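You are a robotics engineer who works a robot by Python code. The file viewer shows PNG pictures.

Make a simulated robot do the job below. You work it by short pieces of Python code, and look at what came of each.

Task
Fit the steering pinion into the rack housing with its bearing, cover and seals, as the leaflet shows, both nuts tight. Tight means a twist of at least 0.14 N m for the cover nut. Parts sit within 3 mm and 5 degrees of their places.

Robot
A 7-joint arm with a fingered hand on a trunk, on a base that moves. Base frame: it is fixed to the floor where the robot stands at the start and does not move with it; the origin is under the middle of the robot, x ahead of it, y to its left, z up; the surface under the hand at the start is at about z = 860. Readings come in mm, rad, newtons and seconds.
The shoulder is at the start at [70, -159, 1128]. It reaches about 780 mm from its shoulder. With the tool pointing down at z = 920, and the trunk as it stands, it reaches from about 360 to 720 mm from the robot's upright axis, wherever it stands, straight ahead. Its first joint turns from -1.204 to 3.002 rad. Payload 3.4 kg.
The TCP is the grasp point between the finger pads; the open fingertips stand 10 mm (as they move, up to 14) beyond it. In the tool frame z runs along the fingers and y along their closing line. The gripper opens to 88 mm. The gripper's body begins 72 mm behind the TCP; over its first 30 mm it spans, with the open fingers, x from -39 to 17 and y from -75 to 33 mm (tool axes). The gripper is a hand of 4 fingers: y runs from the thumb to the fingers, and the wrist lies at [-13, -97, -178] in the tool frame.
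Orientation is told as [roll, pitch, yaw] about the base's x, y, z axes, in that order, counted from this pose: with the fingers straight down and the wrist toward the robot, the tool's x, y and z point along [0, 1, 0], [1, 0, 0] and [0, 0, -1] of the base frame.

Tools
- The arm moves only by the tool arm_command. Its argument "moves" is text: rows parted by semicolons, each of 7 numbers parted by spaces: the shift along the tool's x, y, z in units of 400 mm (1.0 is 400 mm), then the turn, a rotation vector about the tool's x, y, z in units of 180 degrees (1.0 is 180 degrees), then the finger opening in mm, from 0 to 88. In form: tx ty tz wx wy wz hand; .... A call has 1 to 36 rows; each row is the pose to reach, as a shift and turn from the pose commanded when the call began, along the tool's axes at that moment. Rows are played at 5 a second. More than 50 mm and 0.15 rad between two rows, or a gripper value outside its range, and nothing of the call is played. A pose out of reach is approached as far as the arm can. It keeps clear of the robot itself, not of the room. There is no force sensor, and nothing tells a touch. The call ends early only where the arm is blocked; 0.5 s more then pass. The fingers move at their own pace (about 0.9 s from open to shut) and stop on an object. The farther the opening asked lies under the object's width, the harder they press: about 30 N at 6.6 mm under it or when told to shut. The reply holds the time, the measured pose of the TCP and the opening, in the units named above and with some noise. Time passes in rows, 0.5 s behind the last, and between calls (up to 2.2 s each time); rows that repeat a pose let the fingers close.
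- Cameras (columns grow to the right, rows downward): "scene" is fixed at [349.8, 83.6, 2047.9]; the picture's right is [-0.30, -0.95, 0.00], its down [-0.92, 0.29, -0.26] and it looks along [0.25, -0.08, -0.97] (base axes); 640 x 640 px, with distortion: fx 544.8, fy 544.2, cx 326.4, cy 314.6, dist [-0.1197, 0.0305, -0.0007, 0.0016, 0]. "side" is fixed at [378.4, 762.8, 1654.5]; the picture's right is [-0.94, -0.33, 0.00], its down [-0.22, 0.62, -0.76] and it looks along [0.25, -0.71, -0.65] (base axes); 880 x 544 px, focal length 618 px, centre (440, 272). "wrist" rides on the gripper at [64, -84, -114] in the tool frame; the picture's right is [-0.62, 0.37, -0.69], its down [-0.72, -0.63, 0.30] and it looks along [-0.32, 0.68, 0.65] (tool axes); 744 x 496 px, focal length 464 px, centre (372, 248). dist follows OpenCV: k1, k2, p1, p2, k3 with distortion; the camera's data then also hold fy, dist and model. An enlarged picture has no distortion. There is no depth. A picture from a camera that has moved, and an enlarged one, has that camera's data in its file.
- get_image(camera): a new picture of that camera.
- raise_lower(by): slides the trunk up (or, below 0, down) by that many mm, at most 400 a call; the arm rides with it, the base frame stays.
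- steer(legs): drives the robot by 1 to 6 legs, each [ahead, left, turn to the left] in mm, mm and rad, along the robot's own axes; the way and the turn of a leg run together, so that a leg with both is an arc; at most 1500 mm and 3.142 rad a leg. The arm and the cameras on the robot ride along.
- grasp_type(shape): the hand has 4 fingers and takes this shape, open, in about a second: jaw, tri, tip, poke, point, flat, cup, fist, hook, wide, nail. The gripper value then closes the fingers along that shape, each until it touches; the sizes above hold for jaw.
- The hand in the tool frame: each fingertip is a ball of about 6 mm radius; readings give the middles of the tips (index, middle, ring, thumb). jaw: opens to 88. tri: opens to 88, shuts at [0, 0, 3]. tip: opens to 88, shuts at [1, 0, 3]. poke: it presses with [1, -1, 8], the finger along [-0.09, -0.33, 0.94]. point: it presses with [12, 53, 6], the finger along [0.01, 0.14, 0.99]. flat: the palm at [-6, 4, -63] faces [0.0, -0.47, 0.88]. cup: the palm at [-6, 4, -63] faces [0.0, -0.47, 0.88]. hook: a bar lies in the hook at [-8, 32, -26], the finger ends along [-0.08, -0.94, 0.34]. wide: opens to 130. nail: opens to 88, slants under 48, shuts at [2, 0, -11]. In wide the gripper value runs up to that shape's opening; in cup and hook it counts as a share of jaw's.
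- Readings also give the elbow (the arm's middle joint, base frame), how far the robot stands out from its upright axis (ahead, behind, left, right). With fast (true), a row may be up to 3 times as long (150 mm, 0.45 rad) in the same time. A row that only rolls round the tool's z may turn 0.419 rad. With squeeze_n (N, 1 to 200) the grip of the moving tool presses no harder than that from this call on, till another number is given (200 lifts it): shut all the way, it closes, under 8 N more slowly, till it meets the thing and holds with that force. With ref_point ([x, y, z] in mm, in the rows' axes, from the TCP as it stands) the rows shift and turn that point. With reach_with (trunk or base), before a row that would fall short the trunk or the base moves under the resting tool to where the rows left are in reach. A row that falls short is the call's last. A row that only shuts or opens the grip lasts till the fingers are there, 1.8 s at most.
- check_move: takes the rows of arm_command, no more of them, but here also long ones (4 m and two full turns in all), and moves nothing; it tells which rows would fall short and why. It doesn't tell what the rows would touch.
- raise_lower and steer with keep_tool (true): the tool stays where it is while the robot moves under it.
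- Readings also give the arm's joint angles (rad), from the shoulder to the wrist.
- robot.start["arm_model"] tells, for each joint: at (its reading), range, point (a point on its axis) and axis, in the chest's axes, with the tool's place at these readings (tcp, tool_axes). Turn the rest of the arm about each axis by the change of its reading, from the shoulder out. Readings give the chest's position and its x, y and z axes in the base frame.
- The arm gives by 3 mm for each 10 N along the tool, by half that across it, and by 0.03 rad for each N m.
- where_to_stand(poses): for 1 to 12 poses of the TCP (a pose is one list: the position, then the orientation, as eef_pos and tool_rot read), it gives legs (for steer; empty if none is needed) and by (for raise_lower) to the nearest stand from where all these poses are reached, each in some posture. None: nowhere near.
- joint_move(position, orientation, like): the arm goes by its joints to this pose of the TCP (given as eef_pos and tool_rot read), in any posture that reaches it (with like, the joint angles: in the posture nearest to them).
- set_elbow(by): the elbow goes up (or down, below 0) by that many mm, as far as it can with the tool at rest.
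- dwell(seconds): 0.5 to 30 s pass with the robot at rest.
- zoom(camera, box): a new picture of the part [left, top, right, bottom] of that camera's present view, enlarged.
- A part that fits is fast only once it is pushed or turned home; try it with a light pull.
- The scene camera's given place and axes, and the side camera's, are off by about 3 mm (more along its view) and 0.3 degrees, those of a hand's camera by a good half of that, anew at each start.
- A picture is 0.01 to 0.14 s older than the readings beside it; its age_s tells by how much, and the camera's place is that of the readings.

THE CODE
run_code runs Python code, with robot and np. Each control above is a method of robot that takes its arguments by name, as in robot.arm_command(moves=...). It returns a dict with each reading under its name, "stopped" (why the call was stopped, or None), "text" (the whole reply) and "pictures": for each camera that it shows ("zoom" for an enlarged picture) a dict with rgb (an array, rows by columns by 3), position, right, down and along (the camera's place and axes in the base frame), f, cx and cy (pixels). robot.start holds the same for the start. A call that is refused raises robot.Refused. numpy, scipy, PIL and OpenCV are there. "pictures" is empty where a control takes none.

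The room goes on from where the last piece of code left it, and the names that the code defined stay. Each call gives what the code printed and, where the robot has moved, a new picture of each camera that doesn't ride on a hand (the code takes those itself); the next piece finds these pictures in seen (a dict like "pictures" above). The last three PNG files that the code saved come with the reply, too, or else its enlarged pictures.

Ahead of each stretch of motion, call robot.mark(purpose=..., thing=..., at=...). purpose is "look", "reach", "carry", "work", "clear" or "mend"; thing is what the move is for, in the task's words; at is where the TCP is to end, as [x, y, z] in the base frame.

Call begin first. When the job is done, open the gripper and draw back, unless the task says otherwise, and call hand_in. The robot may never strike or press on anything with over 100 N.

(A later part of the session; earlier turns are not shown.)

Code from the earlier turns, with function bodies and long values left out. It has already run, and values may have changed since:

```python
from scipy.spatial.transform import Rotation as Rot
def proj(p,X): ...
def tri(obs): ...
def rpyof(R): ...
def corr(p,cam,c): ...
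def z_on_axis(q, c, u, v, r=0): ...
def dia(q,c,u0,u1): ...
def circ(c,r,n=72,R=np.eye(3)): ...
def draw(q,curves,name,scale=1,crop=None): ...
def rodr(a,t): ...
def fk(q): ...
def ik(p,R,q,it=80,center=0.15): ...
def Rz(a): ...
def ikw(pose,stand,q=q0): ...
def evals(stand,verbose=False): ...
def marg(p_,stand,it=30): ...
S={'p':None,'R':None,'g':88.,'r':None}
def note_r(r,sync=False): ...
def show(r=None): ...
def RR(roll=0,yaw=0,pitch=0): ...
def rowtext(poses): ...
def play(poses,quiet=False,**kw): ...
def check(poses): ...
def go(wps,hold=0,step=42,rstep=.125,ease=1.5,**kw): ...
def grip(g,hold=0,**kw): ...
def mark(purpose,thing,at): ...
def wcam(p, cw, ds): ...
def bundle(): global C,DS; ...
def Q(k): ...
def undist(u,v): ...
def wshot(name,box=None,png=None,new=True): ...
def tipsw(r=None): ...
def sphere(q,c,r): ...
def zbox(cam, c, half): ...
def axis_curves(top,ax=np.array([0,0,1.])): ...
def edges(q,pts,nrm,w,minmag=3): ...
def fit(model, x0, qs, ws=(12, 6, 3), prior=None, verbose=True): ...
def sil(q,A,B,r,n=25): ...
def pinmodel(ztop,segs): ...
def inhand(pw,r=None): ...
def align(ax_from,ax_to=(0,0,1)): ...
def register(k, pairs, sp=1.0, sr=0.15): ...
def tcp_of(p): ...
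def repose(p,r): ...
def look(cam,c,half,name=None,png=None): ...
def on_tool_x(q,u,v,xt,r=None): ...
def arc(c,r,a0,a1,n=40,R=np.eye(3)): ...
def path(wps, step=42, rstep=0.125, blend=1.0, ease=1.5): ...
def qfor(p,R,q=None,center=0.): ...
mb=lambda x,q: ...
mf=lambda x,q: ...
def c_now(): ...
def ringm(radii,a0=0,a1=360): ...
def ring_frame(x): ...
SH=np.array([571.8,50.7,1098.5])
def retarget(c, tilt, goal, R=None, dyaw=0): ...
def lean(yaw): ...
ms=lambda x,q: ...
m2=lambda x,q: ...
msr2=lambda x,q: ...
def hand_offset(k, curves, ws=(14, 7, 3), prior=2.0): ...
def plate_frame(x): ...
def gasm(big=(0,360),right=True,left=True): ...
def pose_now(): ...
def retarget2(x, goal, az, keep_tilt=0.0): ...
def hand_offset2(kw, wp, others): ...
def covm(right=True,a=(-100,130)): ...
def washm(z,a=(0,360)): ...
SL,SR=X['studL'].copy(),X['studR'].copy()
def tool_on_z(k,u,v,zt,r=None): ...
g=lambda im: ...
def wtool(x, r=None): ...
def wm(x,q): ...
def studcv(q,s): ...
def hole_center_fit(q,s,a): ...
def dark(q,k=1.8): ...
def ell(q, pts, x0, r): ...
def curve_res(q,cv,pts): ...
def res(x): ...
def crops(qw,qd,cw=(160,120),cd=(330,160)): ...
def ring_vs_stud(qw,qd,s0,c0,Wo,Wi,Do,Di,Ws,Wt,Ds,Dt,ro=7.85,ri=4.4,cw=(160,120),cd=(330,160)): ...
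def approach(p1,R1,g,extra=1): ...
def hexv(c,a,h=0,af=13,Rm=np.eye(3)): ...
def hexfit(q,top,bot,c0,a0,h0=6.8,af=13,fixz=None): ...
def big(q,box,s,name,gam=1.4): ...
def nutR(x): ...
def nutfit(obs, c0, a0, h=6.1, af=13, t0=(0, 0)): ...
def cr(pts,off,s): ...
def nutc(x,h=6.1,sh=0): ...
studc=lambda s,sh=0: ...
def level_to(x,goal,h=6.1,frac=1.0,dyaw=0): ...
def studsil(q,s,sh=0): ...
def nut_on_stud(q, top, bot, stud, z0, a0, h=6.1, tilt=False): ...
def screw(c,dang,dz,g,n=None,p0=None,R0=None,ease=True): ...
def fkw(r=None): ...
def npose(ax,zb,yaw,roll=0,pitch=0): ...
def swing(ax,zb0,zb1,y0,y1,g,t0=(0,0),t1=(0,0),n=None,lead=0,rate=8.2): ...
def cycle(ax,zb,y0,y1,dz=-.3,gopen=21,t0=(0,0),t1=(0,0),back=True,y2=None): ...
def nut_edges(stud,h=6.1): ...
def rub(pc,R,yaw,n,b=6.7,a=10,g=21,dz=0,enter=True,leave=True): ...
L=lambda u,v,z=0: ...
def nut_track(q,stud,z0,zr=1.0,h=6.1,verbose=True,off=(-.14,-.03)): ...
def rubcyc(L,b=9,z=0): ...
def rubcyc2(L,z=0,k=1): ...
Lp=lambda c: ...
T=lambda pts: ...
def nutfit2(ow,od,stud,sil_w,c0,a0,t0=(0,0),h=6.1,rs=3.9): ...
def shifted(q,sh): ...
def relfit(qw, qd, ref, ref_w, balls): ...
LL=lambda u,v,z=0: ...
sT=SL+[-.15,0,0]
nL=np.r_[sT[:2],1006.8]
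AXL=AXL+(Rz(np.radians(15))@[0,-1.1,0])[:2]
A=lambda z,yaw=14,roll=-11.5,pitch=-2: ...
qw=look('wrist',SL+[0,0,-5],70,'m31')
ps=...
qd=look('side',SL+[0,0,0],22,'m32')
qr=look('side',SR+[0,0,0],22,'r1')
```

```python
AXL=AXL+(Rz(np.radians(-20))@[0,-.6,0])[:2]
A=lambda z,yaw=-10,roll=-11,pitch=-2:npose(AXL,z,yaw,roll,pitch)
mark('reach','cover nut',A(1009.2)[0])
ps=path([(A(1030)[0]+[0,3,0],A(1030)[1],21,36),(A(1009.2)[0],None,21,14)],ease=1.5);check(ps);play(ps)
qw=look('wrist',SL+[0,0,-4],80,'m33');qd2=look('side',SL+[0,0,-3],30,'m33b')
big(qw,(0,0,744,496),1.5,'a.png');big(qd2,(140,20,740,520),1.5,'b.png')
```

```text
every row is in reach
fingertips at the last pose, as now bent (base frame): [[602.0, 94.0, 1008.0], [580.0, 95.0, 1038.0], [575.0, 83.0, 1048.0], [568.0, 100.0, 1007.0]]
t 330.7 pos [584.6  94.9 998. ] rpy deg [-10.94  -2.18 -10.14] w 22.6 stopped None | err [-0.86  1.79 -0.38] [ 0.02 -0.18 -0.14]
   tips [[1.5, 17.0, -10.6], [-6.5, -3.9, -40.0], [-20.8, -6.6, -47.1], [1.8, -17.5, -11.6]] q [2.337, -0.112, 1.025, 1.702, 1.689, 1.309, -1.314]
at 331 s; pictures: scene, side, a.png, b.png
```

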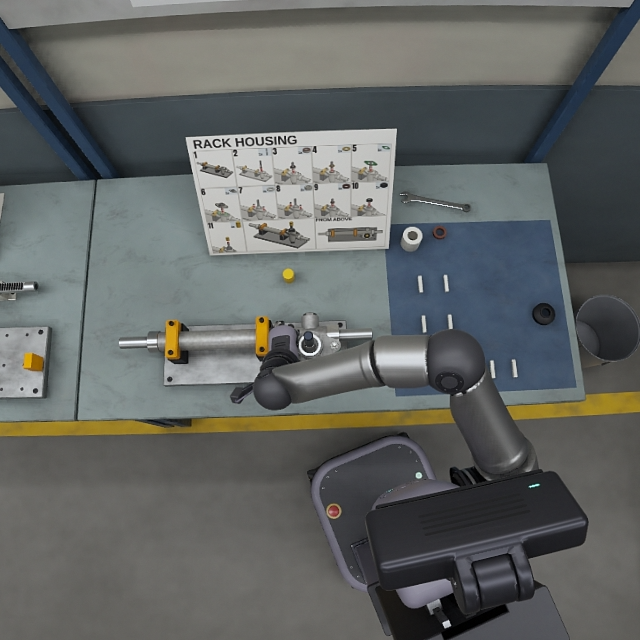

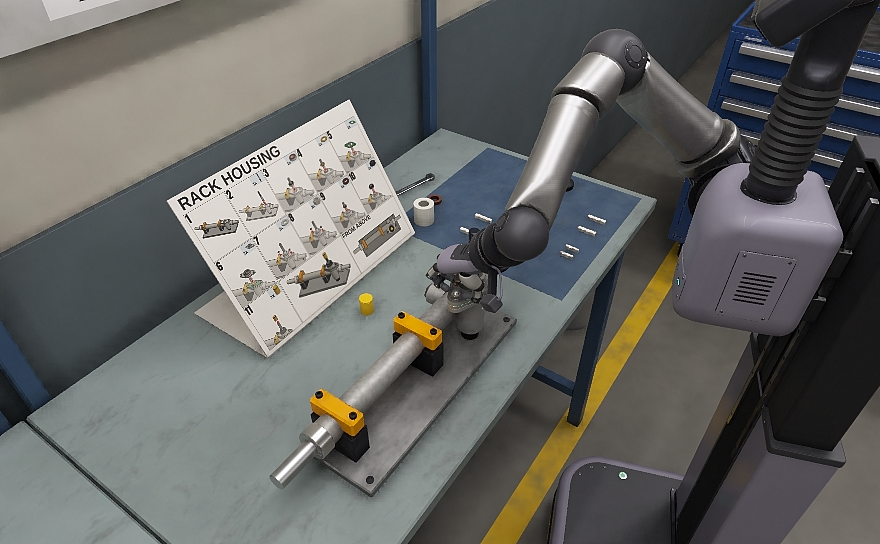

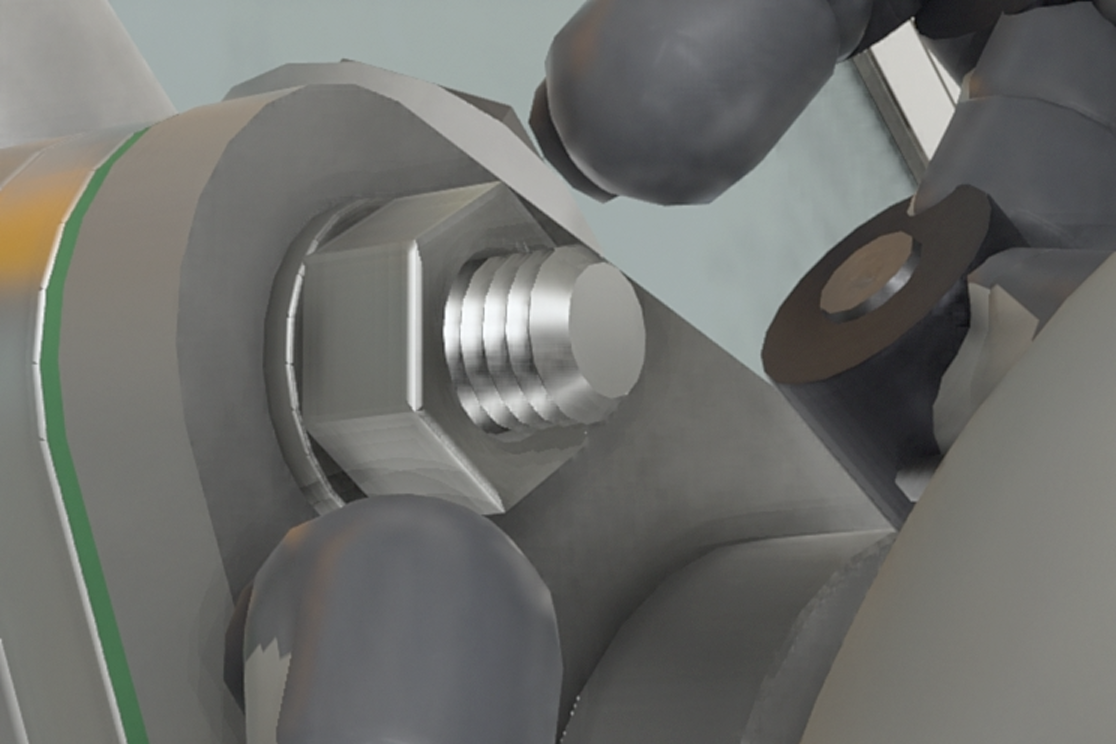

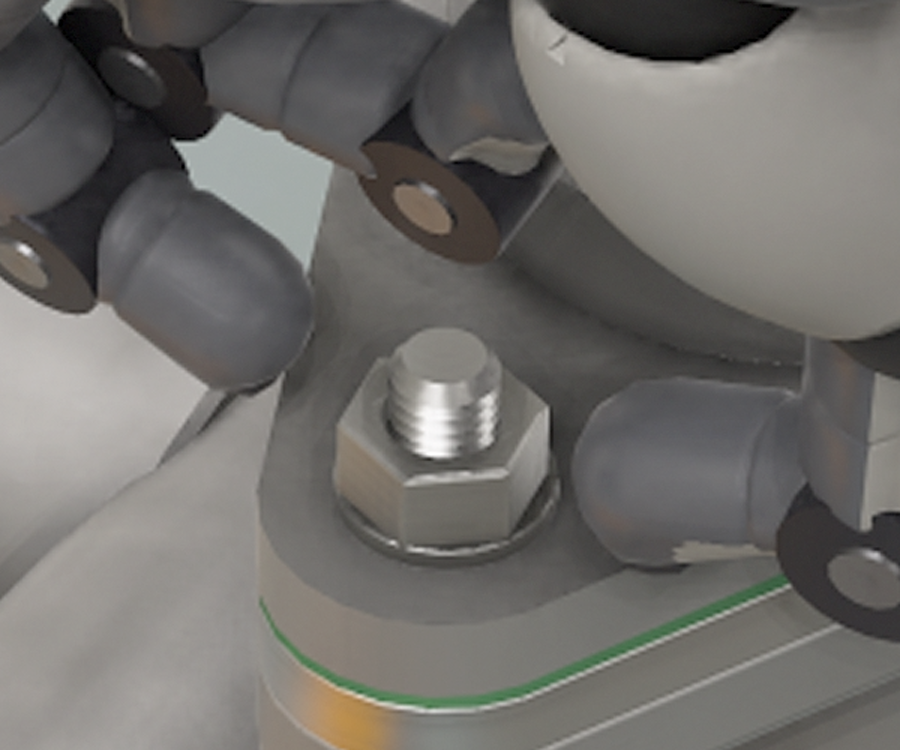

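```python
sb=cr([(237,313),(652,480)],(140,20),1.5)
off=relfit(qw,qd2,sT,np.array([607,331])/1.5,[(0,sb[0]),(3,sb[1])]);Ry=Rz(np.radians(-10)).T;bb=[]
for k,(a,b) in enumerate(zip(cr([(660,92),(402,652)],(0,0),1.5),sb)):
    c,e=tri([(shifted(qw,off),*a),(qd2,*b)]);bb.append(Ry@(c-nL));print(bb[-1],e,'by reading',Ry@(tipsw()[[0,3][k]]+off-nL))
dx=np.clip(.5-(bb[0][1]+bb[1][1])/2,-1.5,1.5);print('dx',dx)
AXL=AXL+(Rz(np.radians(-10))@[0,dx,0])[:2]
mark('work','cover nut',A(1002,-58,-17,-4)[0])
play([(*A(1009.2),21),(*A(1009.2),0),(*A(1006),0),(*A(1002.8),0)],squeeze_n=12,quiet=True)
ps=swing(AXL,1002,1002,-10,-47,0,(-11,-2),(-14,-2),rate=5.5);check(ps)
play(ps,squeeze_n=40)
print(fkw()[0]-S['p'],np.degrees(Rot.from_matrix(fkw()[1]@S['R'].T).as_rotvec()))
qd=look('side',SL+[0,0,0],22,'m34');z,a=nut_track(qd,SL,1006.7,zr=.1,off=(-.15,0))
qw=look('wrist',SL+[0,0,-5],70,'m34');qs=look('scene',SH+[8,15,-30],26,'m34','a.png')
big(qd,(240,120,640,460),2.2,'b.png');big(qw,(0,0,744,496),1.5,'c.png')
```

```text
[16.62 -0.16  2.32] [0.02, 0.02] by reading [17.2  -0.53  2.85]
[-15.7   -1.73   0.24] [0.38, 0.38] by reading [-17.31   0.04   2.47]
dx 1.445002486541013
every row is in reach
fingertips at the last pose, as now bent (base frame): [[590.0, 96.0, 1002.0], [582.0, 101.0, 1038.0], [571.0, 95.0, 1047.0], [579.0, 105.0, 1003.0]]
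t 334.6 pos [586.2  97.2 999.2] rpy deg [-13.41  -2.18 -46.87] w 0.0 stopped None | err [3.94 2.98 7.78] [ 0.28 -0.55  0.15]
   tips [[5.0, -3.6, -16.0], [-8.0, -3.8, -40.4], [-20.4, -6.2, -47.6], [-0.8, 4.0, -18.2]] q [2.208, -0.319, 0.974, 1.255, 1.993, 1.693, -1.075]
[3.06 0.34 9.32] [ 0.24 -0.65  0.26]
z 1006.48 ang 56.0 score 1.30
at 335 s; pictures: scene, side, a.png, b.png, c.png
```

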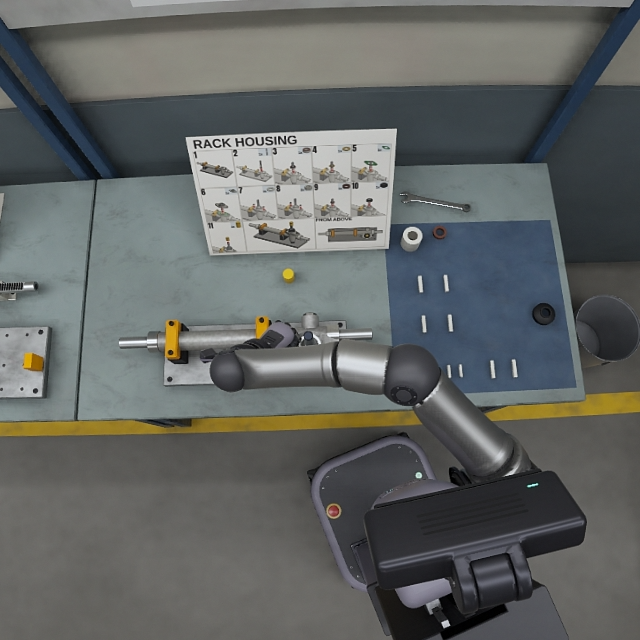

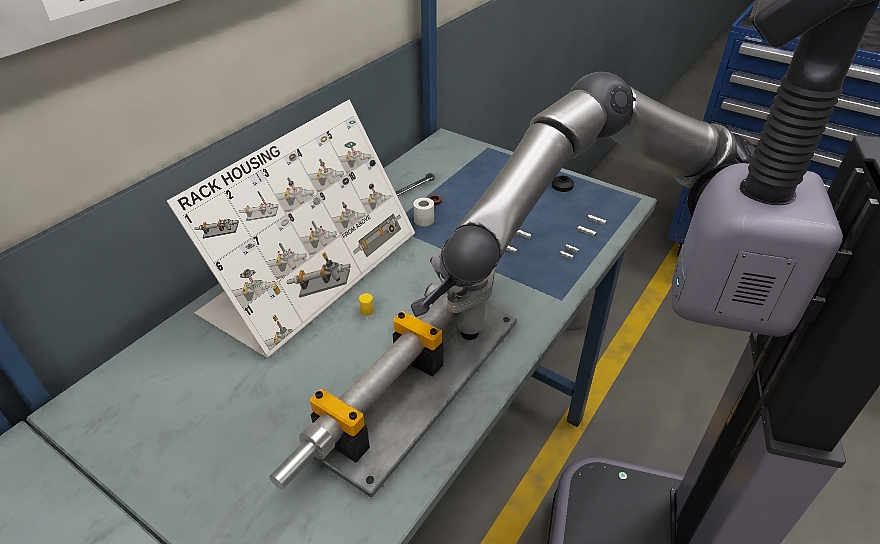

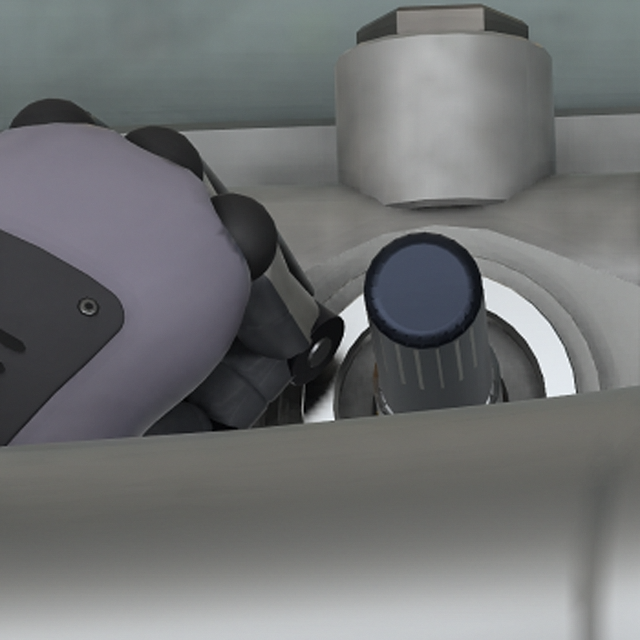

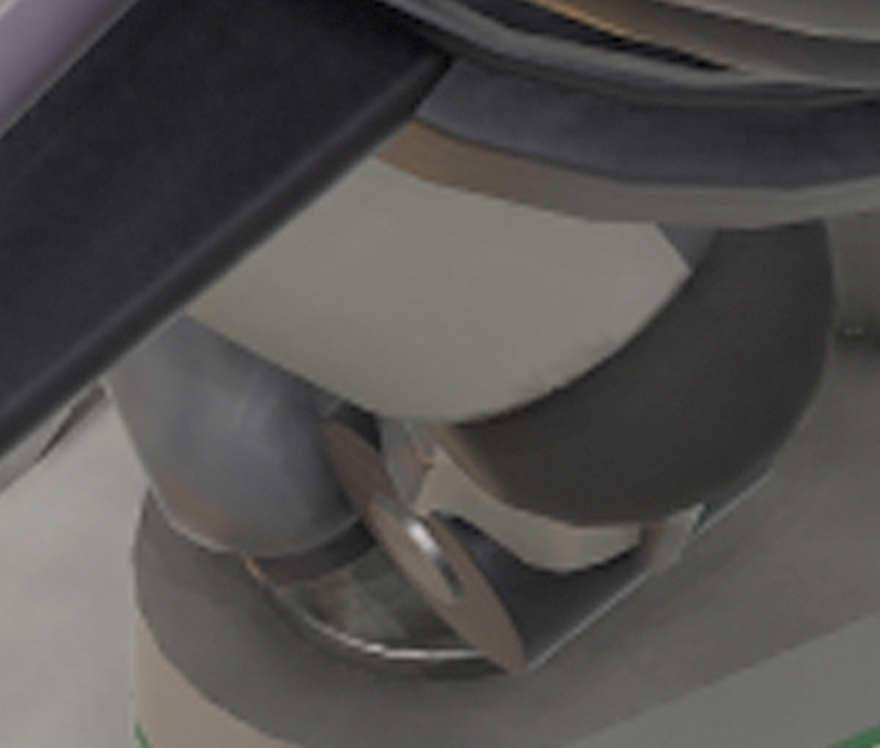

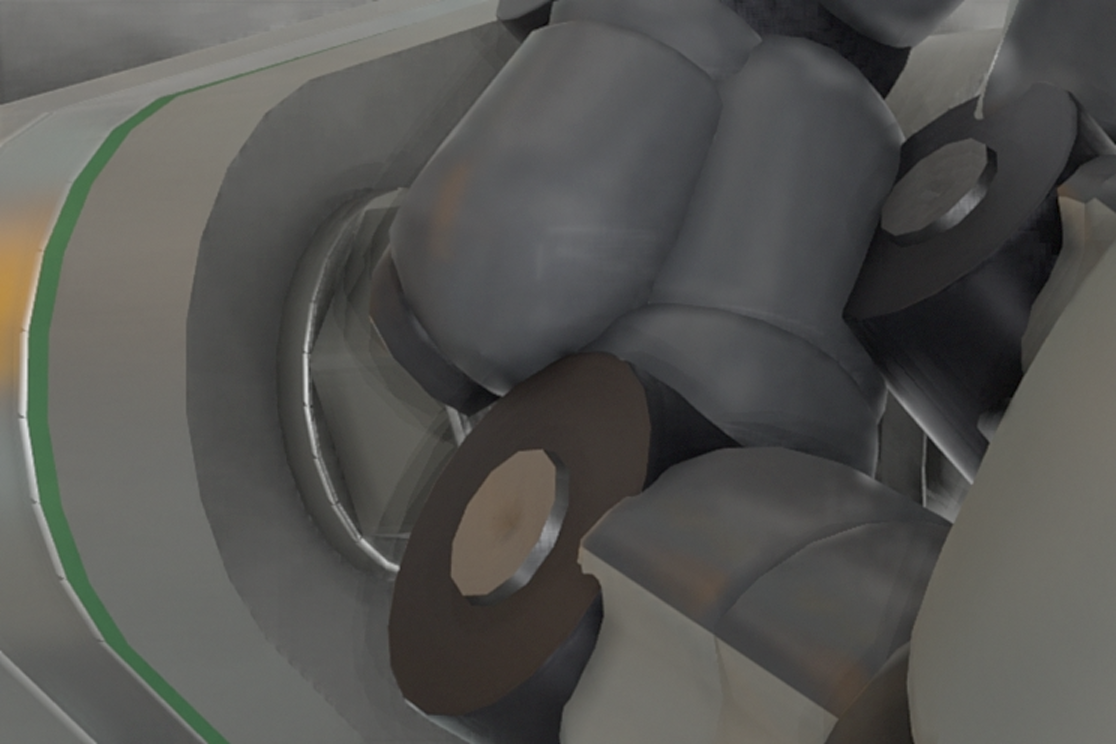

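```python
play([(*A(1009,-47,-14),0),(*A(1016,-47,-14),21)],quiet=True)
ps=swing(AXL,1017,1022,-47,-8,21,(-14,-2),(-11,-2),rate=8.3);play(ps)
qd=look('side',SL+[0,0,0],22,'m35');z,a=nut_track(qd,SL,1006.7,zr=.3,off=(-.15,0))
big(qd,(240,120,640,460),2.2,'b.png')
```

```text
t 337.7 pos [ 585.1   94.8 1010.9] rpy deg [-10.77  -2.18  -8.02] w 4.4 stopped None | err [-0.77  0.22 -0.28] [ 0.2  -0.21 -0.01]
   tips [[5.4, -0.1, -15.5], [-8.5, -4.1, -39.7], [-20.4, -6.2, -47.6], [-1.2, 1.0, -17.4]] q [2.353, -0.087, 1.047, 1.707, 1.686, 1.309, -1.36]
z 1006.83 ang 21.0 score 2.73
at 338 s; pictures: scene, side, b.png
```

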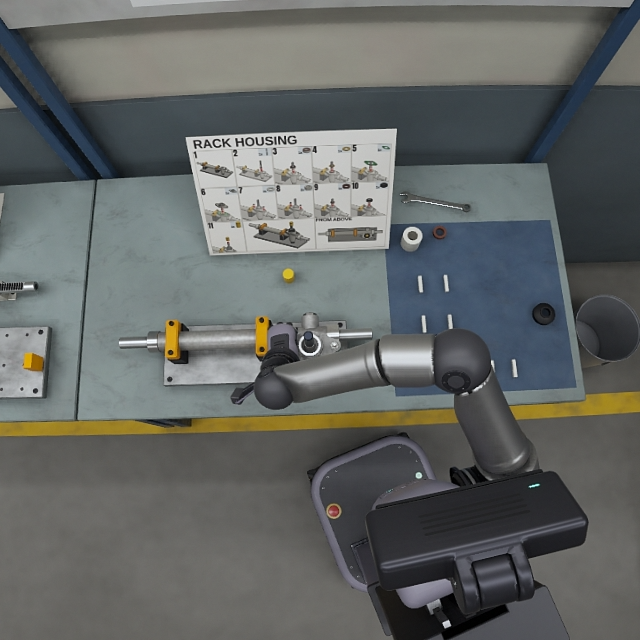

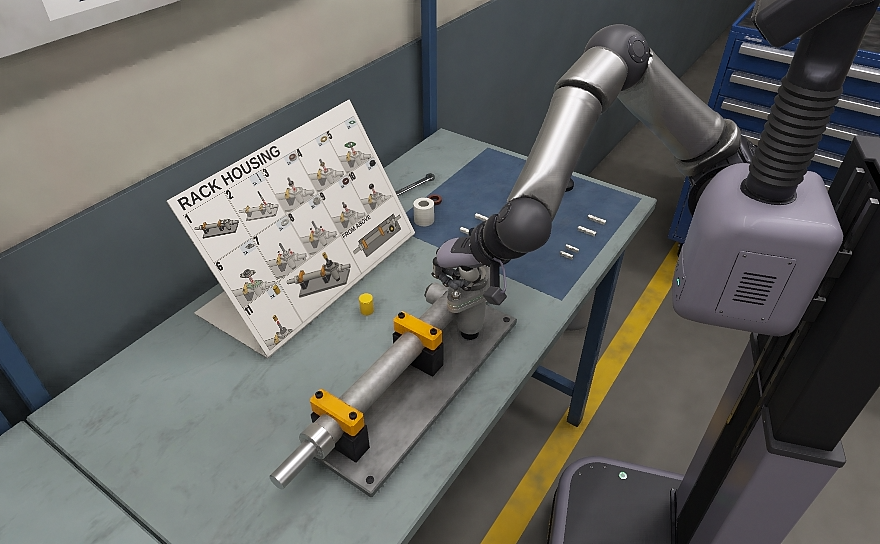

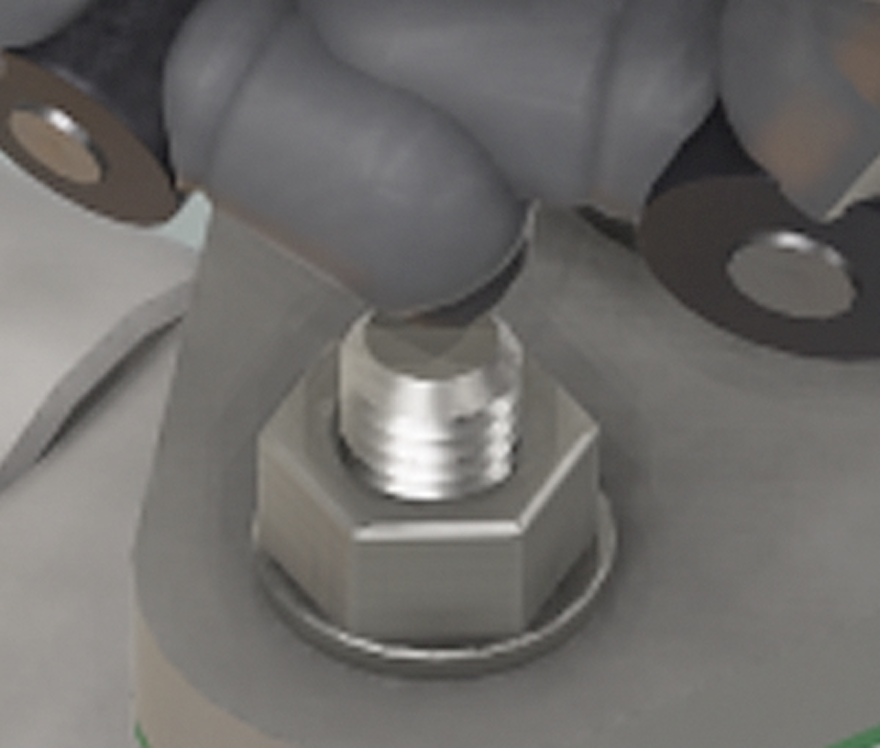

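```python
mark('clear','cover nut',A(1135,-5,-8)[0])
ps=path([(A(1045,-8,-11)[0]+[0,4,0],A(1045,-8,-11)[1],70,22),(A(1138,-5,-8)[0]+[0,4,0],A(1138,-5,-8)[1],70,36)],ease=1.5)
check(ps);play(ps)
qw=look('wrist',S['p']+[0,0,11],150,'m36');big(qw,(0,0,744,496),1.2,'b.png')
```

```text
every row is in reach
fingertips at the last pose, as now bent (base frame): [[584.0, 106.0, 1141.0], [580.0, 97.0, 1167.0], [576.0, 86.0, 1176.0], [586.0, 101.0, 1143.0]]
t 339.6 pos [ 585.8  100.6 1126.8] rpy deg [-7.96 -2.18 -5.04] w 70.5 stopped None | err [-0.36  1.36 -0.17] [ 0.02 -0.18 -0.04]
   tips [[0.2, 40.9, 3.0], [-7.9, -3.4, -39.9], [-20.4, -6.2, -47.6], [0.0, -41.9, 1.6]] q [2.48, 0.024, 1.203, 1.585, 1.801, 1.429, -1.618]
at 340 s; pictures: scene, side, b.png
```

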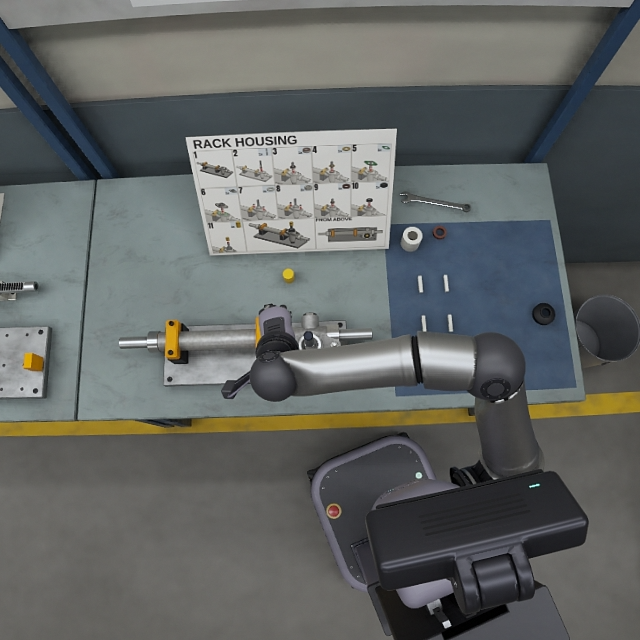

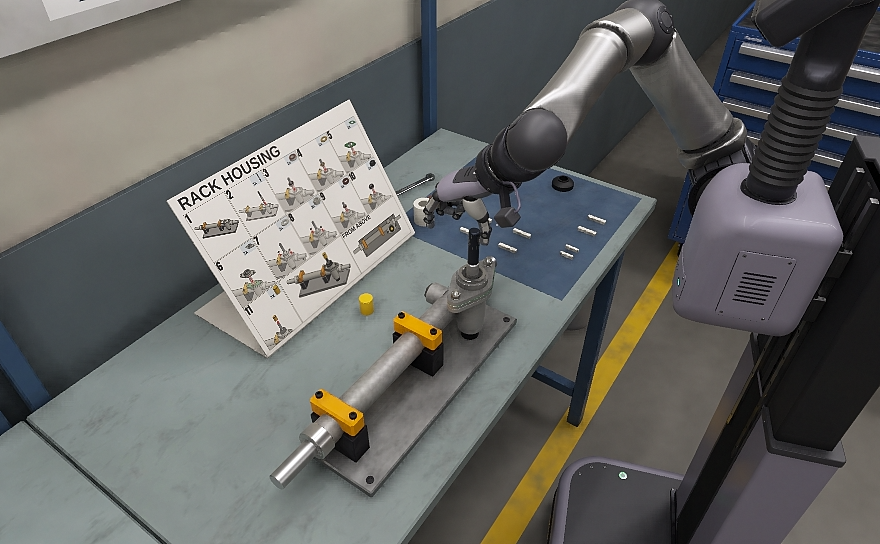

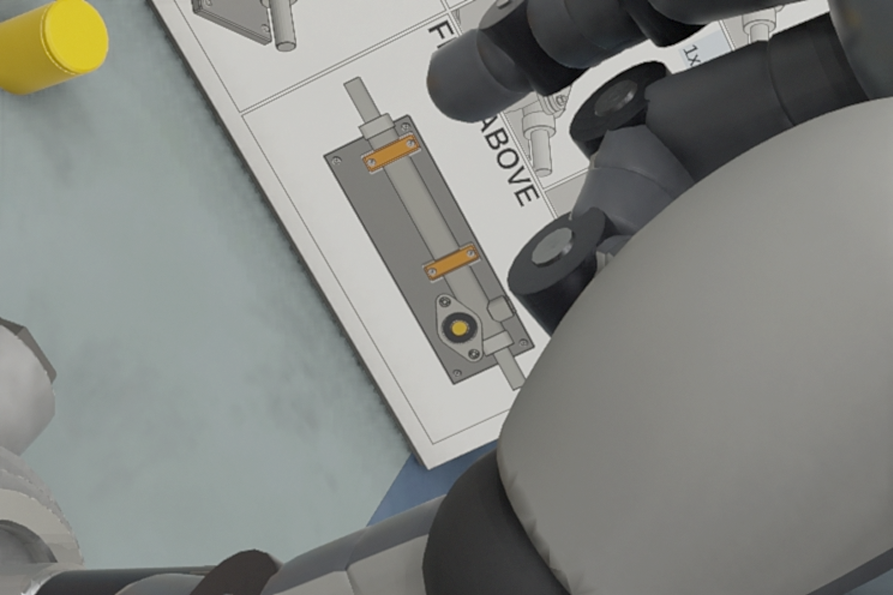

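```python
AXR=np.array([560.5,5.0])
B_=lambda z,yaw=1,roll=0,pitch=-2:npose(AXR,z,yaw,roll,pitch)
mark('reach','cover nut',B_(1009.4)[0])
ps=path([(B_(1138,0,0)[0]+[0,-3,0],B_(1138)[1],21,34),(B_(1030)[0]+[0,-2,0],None,21,30),(B_(1009.4)[0],None,21,12)],ease=1.5);check(ps);print(len(ps));play(ps)
print(fkw()[0]-S['p'])
qw=look('wrist',SR+[0,0,-4],80,'r2');qd2=look('side',SR+[0,0,-3],30,'r2b')
big(qw,(0,0,744,496),1.5,'a.png');big(qd2,(140,20,740,520),1.5,'b.png')
```

```text
every row is in reach
fingertips at the last pose, as now bent (base frame): [[604.0, 4.0, 996.0], [558.0, -5.0, 1037.0], [555.0, -18.0, 1044.0], [521.0, 2.0, 994.0]]
10
t 342.1 pos [561.7   2.5 997.4] rpy deg [ 0.06 -2.29  0.86] w 20.2 stopped None | err [-1.04 -0.44 -0.57] [ 0.06 -0.29 -0.14]
   tips [[1.7, 16.4, -9.8], [-7.9, -3.4, -39.9], [-21.0, -6.0, -46.1], [2.2, -17.7, -10.9]] q [2.391, 0.41, 0.986, 2.244, 1.335, 1.122, -1.241]
[-0.53 -1.8   0.49]
at 342 s; pictures: scene, side, a.png, b.png
```

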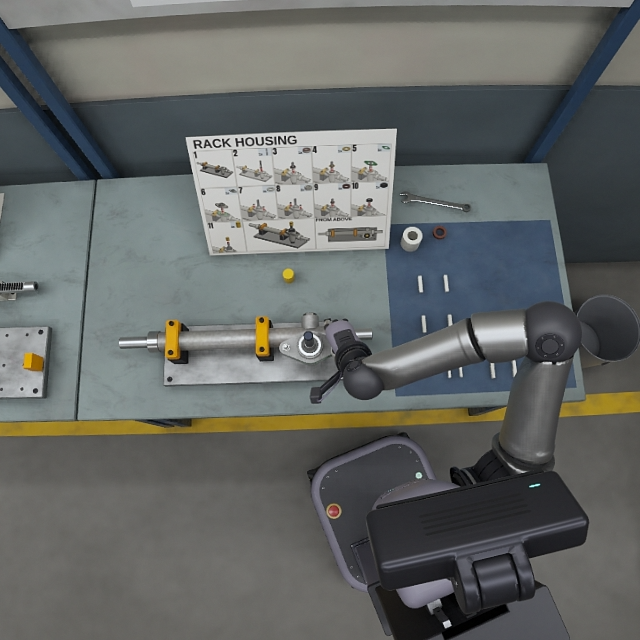

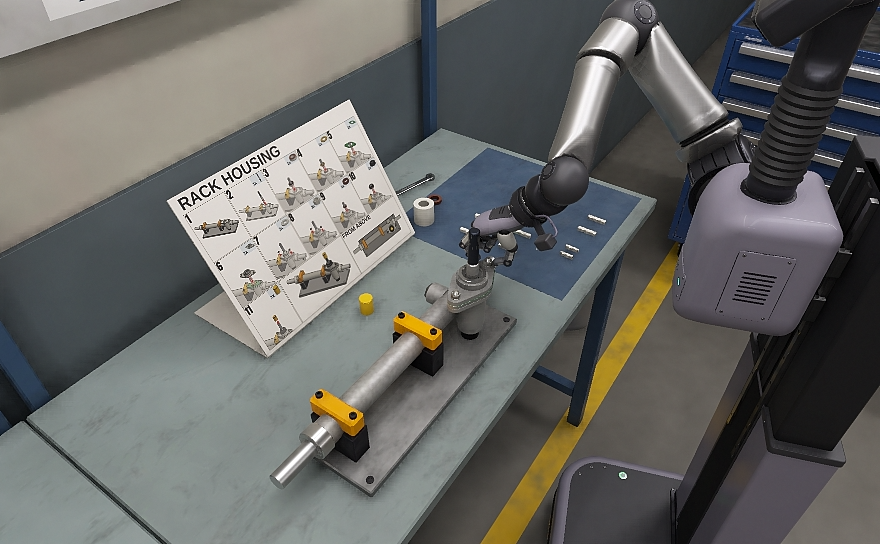

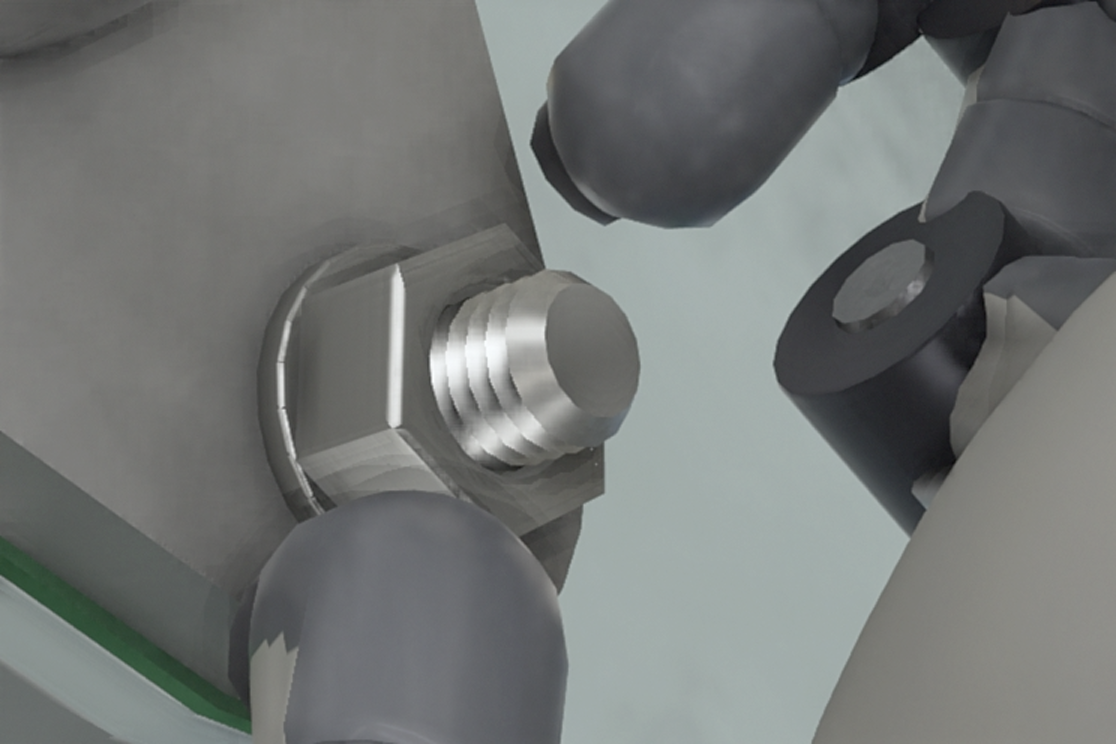

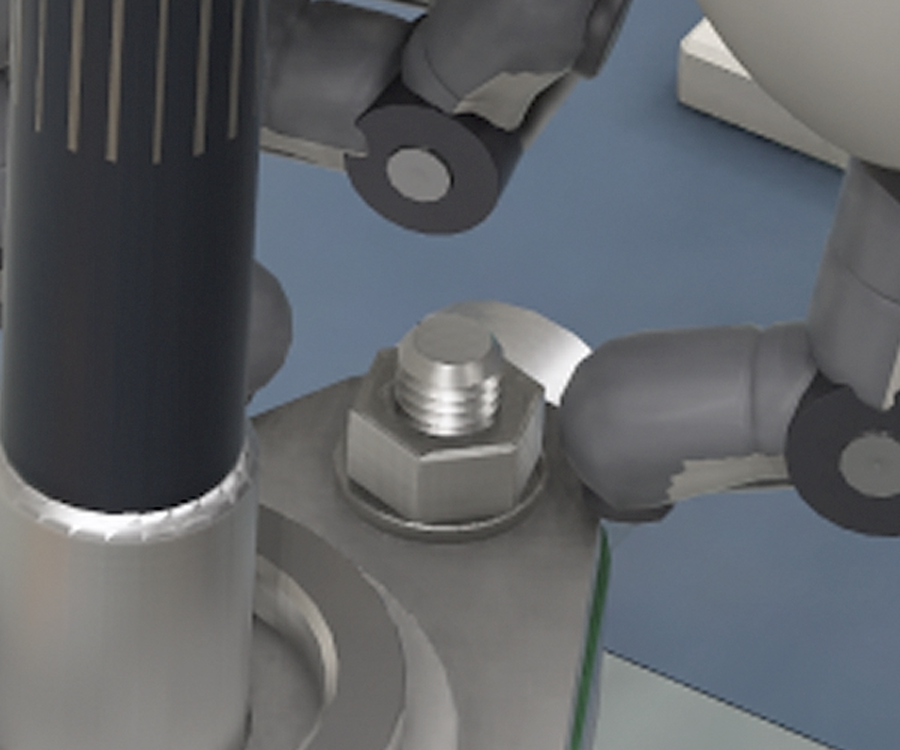

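```python
import inspect
print(S['p'],np.degrees(rpyof(S['R'])),S['g'],AXR,AXL)
print(fkw()[0]-S['p'])
```

```text
[562.74   2.94 997.97] [-0. -2.  1.] 21 [560.5   5. ] [584.3  99.1]
[-0.53 -1.8   0.49]
at 342 s; pictures: none, as the robot has not moved
```

```python
qw=look('wrist',SR-[0,0,5],25,'r3','w.png');qd=look('side',SR-[0,0,5],30,'r3b','d.png')
tw=tipsw();print(np.round(tw,1))
print('pinch mid',(tw[0]+tw[3])/2, SR)
print(proj(qw,tw[0]),proj(qw,tw[3]),proj(qw,SR))
print(proj(qd,tw[0]),proj(qd,tw[3]),proj(qd,SR))
```

```text
[[ 577.7    4.4 1007.8]
 [ 556.8   -5.5 1037.1]
 [ 554.2  -18.7 1043.2]
 [ 543.5    4.4 1007.6]]
pinch mid [ 560.61    4.42 1007.72] [ 560.18    4.17 1012.72]
[ 643.9  -325.04] [ 51.84 854.87] [545.64 180.1 ]
[286.18 234.  ] [580.68 300.58] [439.35 232.  ]
at 342 s; pictures: w.png, d.png
```

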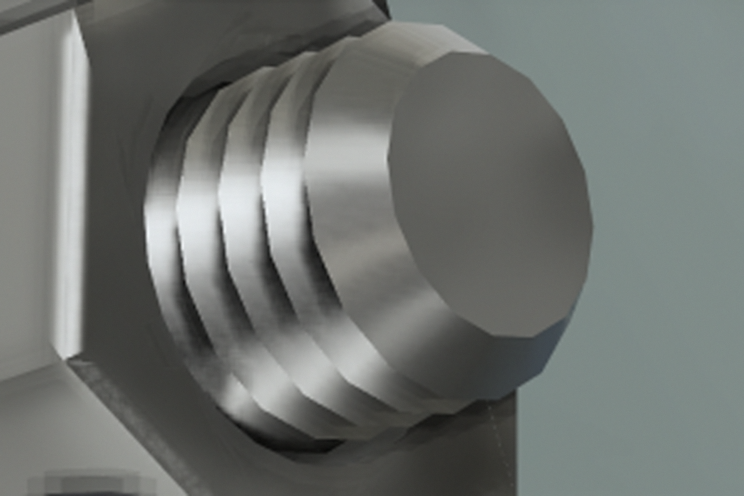

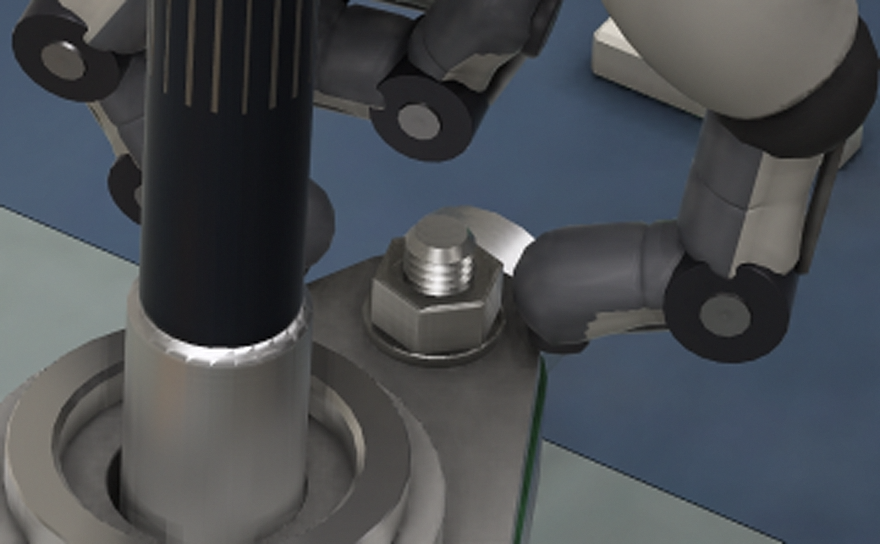

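```python
x=relfit(qw,qd,SR,np.array([491,195.]),[(0,np.array([280,226.])),(3,np.array([573,288.]))]);print(x)
print((tw[0]+tw[3])/2+x-SR)
q=look('side',SR,22,'r3c');nut_track(q,SR,1006.9,zr=.3)
qw2=look('wrist',SR-[0,0,5],70,'r3d','w.png')
print(proj(qw2,tw[0]),proj(qw2,tw[3]),proj(qw2,SR-x))
draw(qw2,[sphere(qw2,tw[0],6) if False else circ(tw[0],6,) if False else np.array([tw[0],tw[3]])],'w.png')
```

```text
[ 1.   -0.76  0.43]
[ 1.43 -0.51 -4.57]
z 1006.99 ang 30.0 score 3.17
[469.16  43.35] [257.71 464.75] [414.53 229.08]
at 342 s; pictures: w.png
```

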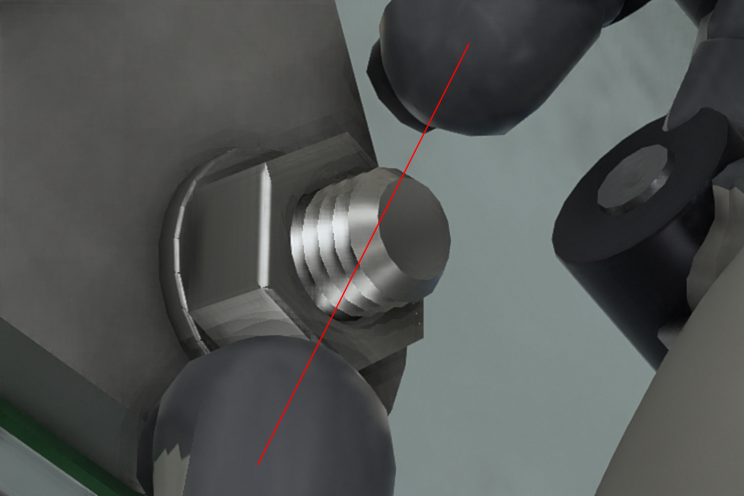

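```python
AXR=np.array([559.9,5.35])
mark('work','right cover nut',B_(1002,-45,0,-2)[0])
play([(*B_(1009.2),0),(*B_(1006),0),(*B_(1002.8),0)],quiet=True,squeeze_n=12)
print(fkw()[0]-S['p'],S['r'].get('gripper'),)
play(swing(AXR,1002,1002,1,-45,0,(0,-2),(0,-2),rate=5.5),squeeze_n=30)
print(fkw()[0]-S['p'],np.degrees(rpyof(fkw()[1])));print(np.round(tipsw(),1))
qw=look('wrist',SR-[0,0,5],70,'r4','w.png');qd=look('side',SR-[0,0,5],30,'r4b','d.png')
```

```text
[ 0.76 -1.69  5.27] None
t 346.8 pos [567.2  -1.3 991.7] rpy deg [  0.17  -1.89 -45.15] w 0.1 stopped None | err [ 7.23 -3.61  1.13] [ 0.2  -0.04 -0.14]
   tips [[4.9, -4.2, -14.4], [-6.7, -1.8, -49.7], [-20.6, -3.3, -55.0], [-1.3, 4.6, -18.6]] q [2.34, 0.129, 1.016, 1.962, 1.733, 1.487, -0.7]
[ 3.16 -3.11  4.42] [  0.24  -2.11 -44.98]
[[ 567.3    5.4 1006. ]
 [ 559.9   -3.7 1041.3]
 [ 548.9  -12.3 1046.5]
 [ 569.    -5.1 1010.4]]
at 347 s; pictures: scene, side, w.png, d.png
```

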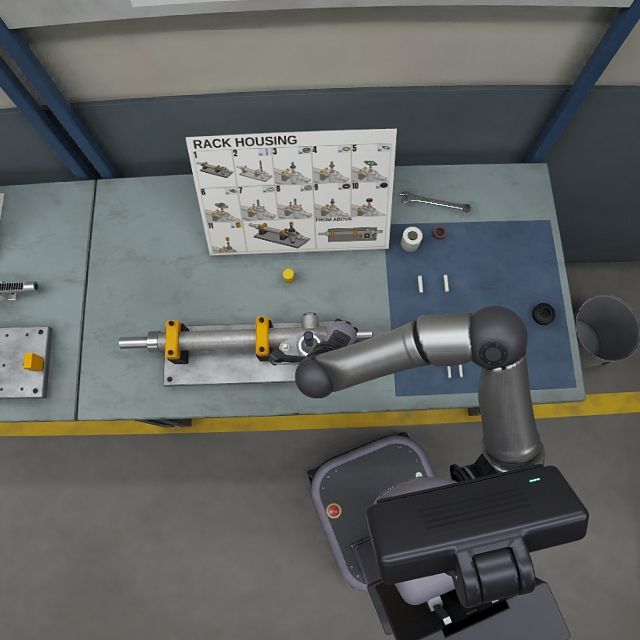

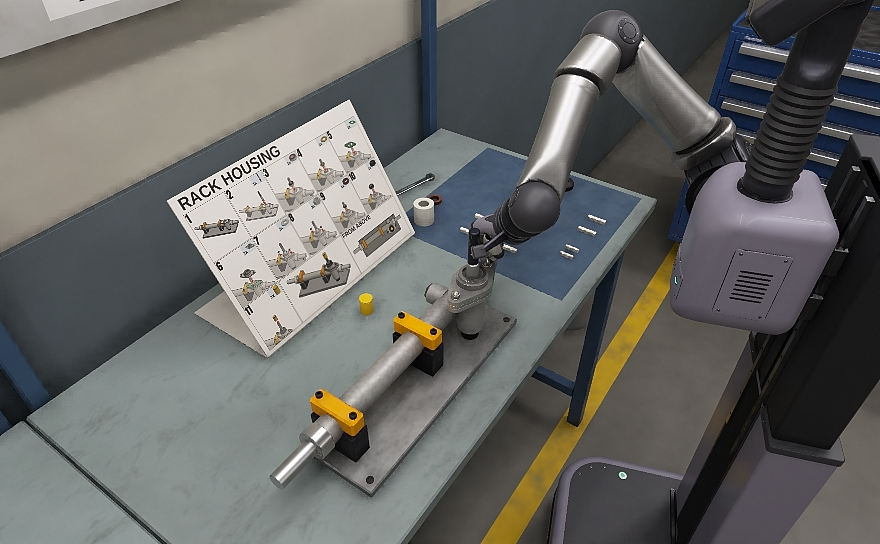

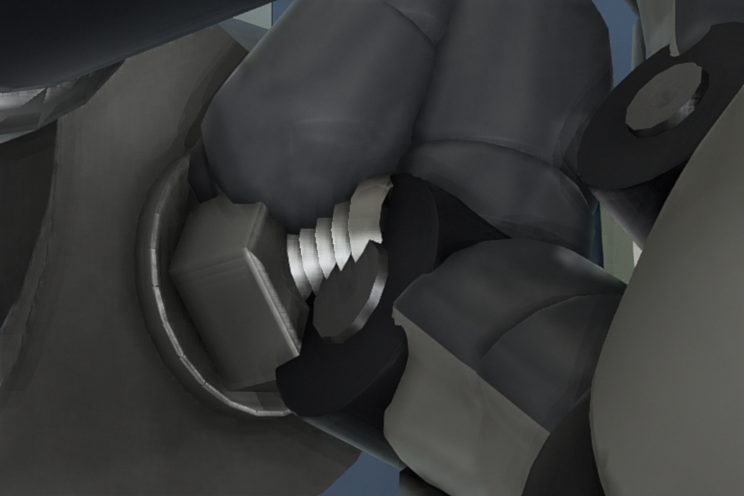

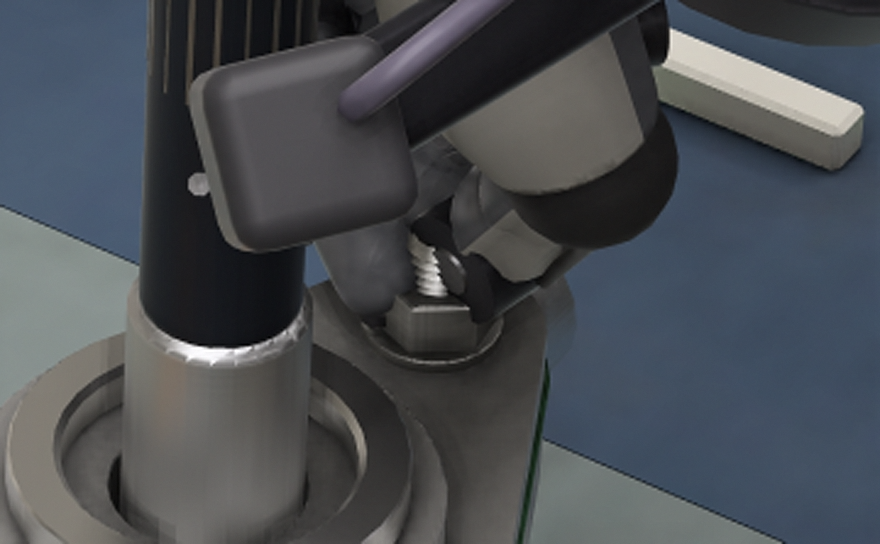

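```python
q=look('side',SR,22,'r4c');nut_track(q,SR,1006.9,zr=.3)
mark('mend','right cover nut',B_(1010,-45,0,-2)[0])
play([(*B_(1006,-45,0,-2),60),(*B_(1009.5,-45,0,-2),60)],squeeze_n=30)
print(fkw()[0]-S['p'])
qw=look('wrist',SR-[0,0,5],70,'r5','w.png');q=look('side',SR,22,'r5c','d.png');nut_track(q,SR,1006.9,zr=.3)
```

```text
z 1006.82 ang 21.0 score 1.54
t 347.9 pos [560.2   2.6 997.4] rpy deg [  0.06  -1.95 -44.69] w 59.8 stopped None | err [ 0.23  0.29 -0.67] [ 0.08 -0.    0.31]
   tips [[-0.1, 39.3, -4.5], [-6.9, -3.3, -39.9], [-21.1, -6.2, -47.2], [1.1, -42.1, -5.0]] q [2.351, 0.127, 1.026, 1.967, 1.745, 1.494, -0.703]
[-0.49 -1.68  0.93]
z 1006.96 ang 25.5 score 2.98
at 348 s; pictures: scene, side, w.png, d.png
```

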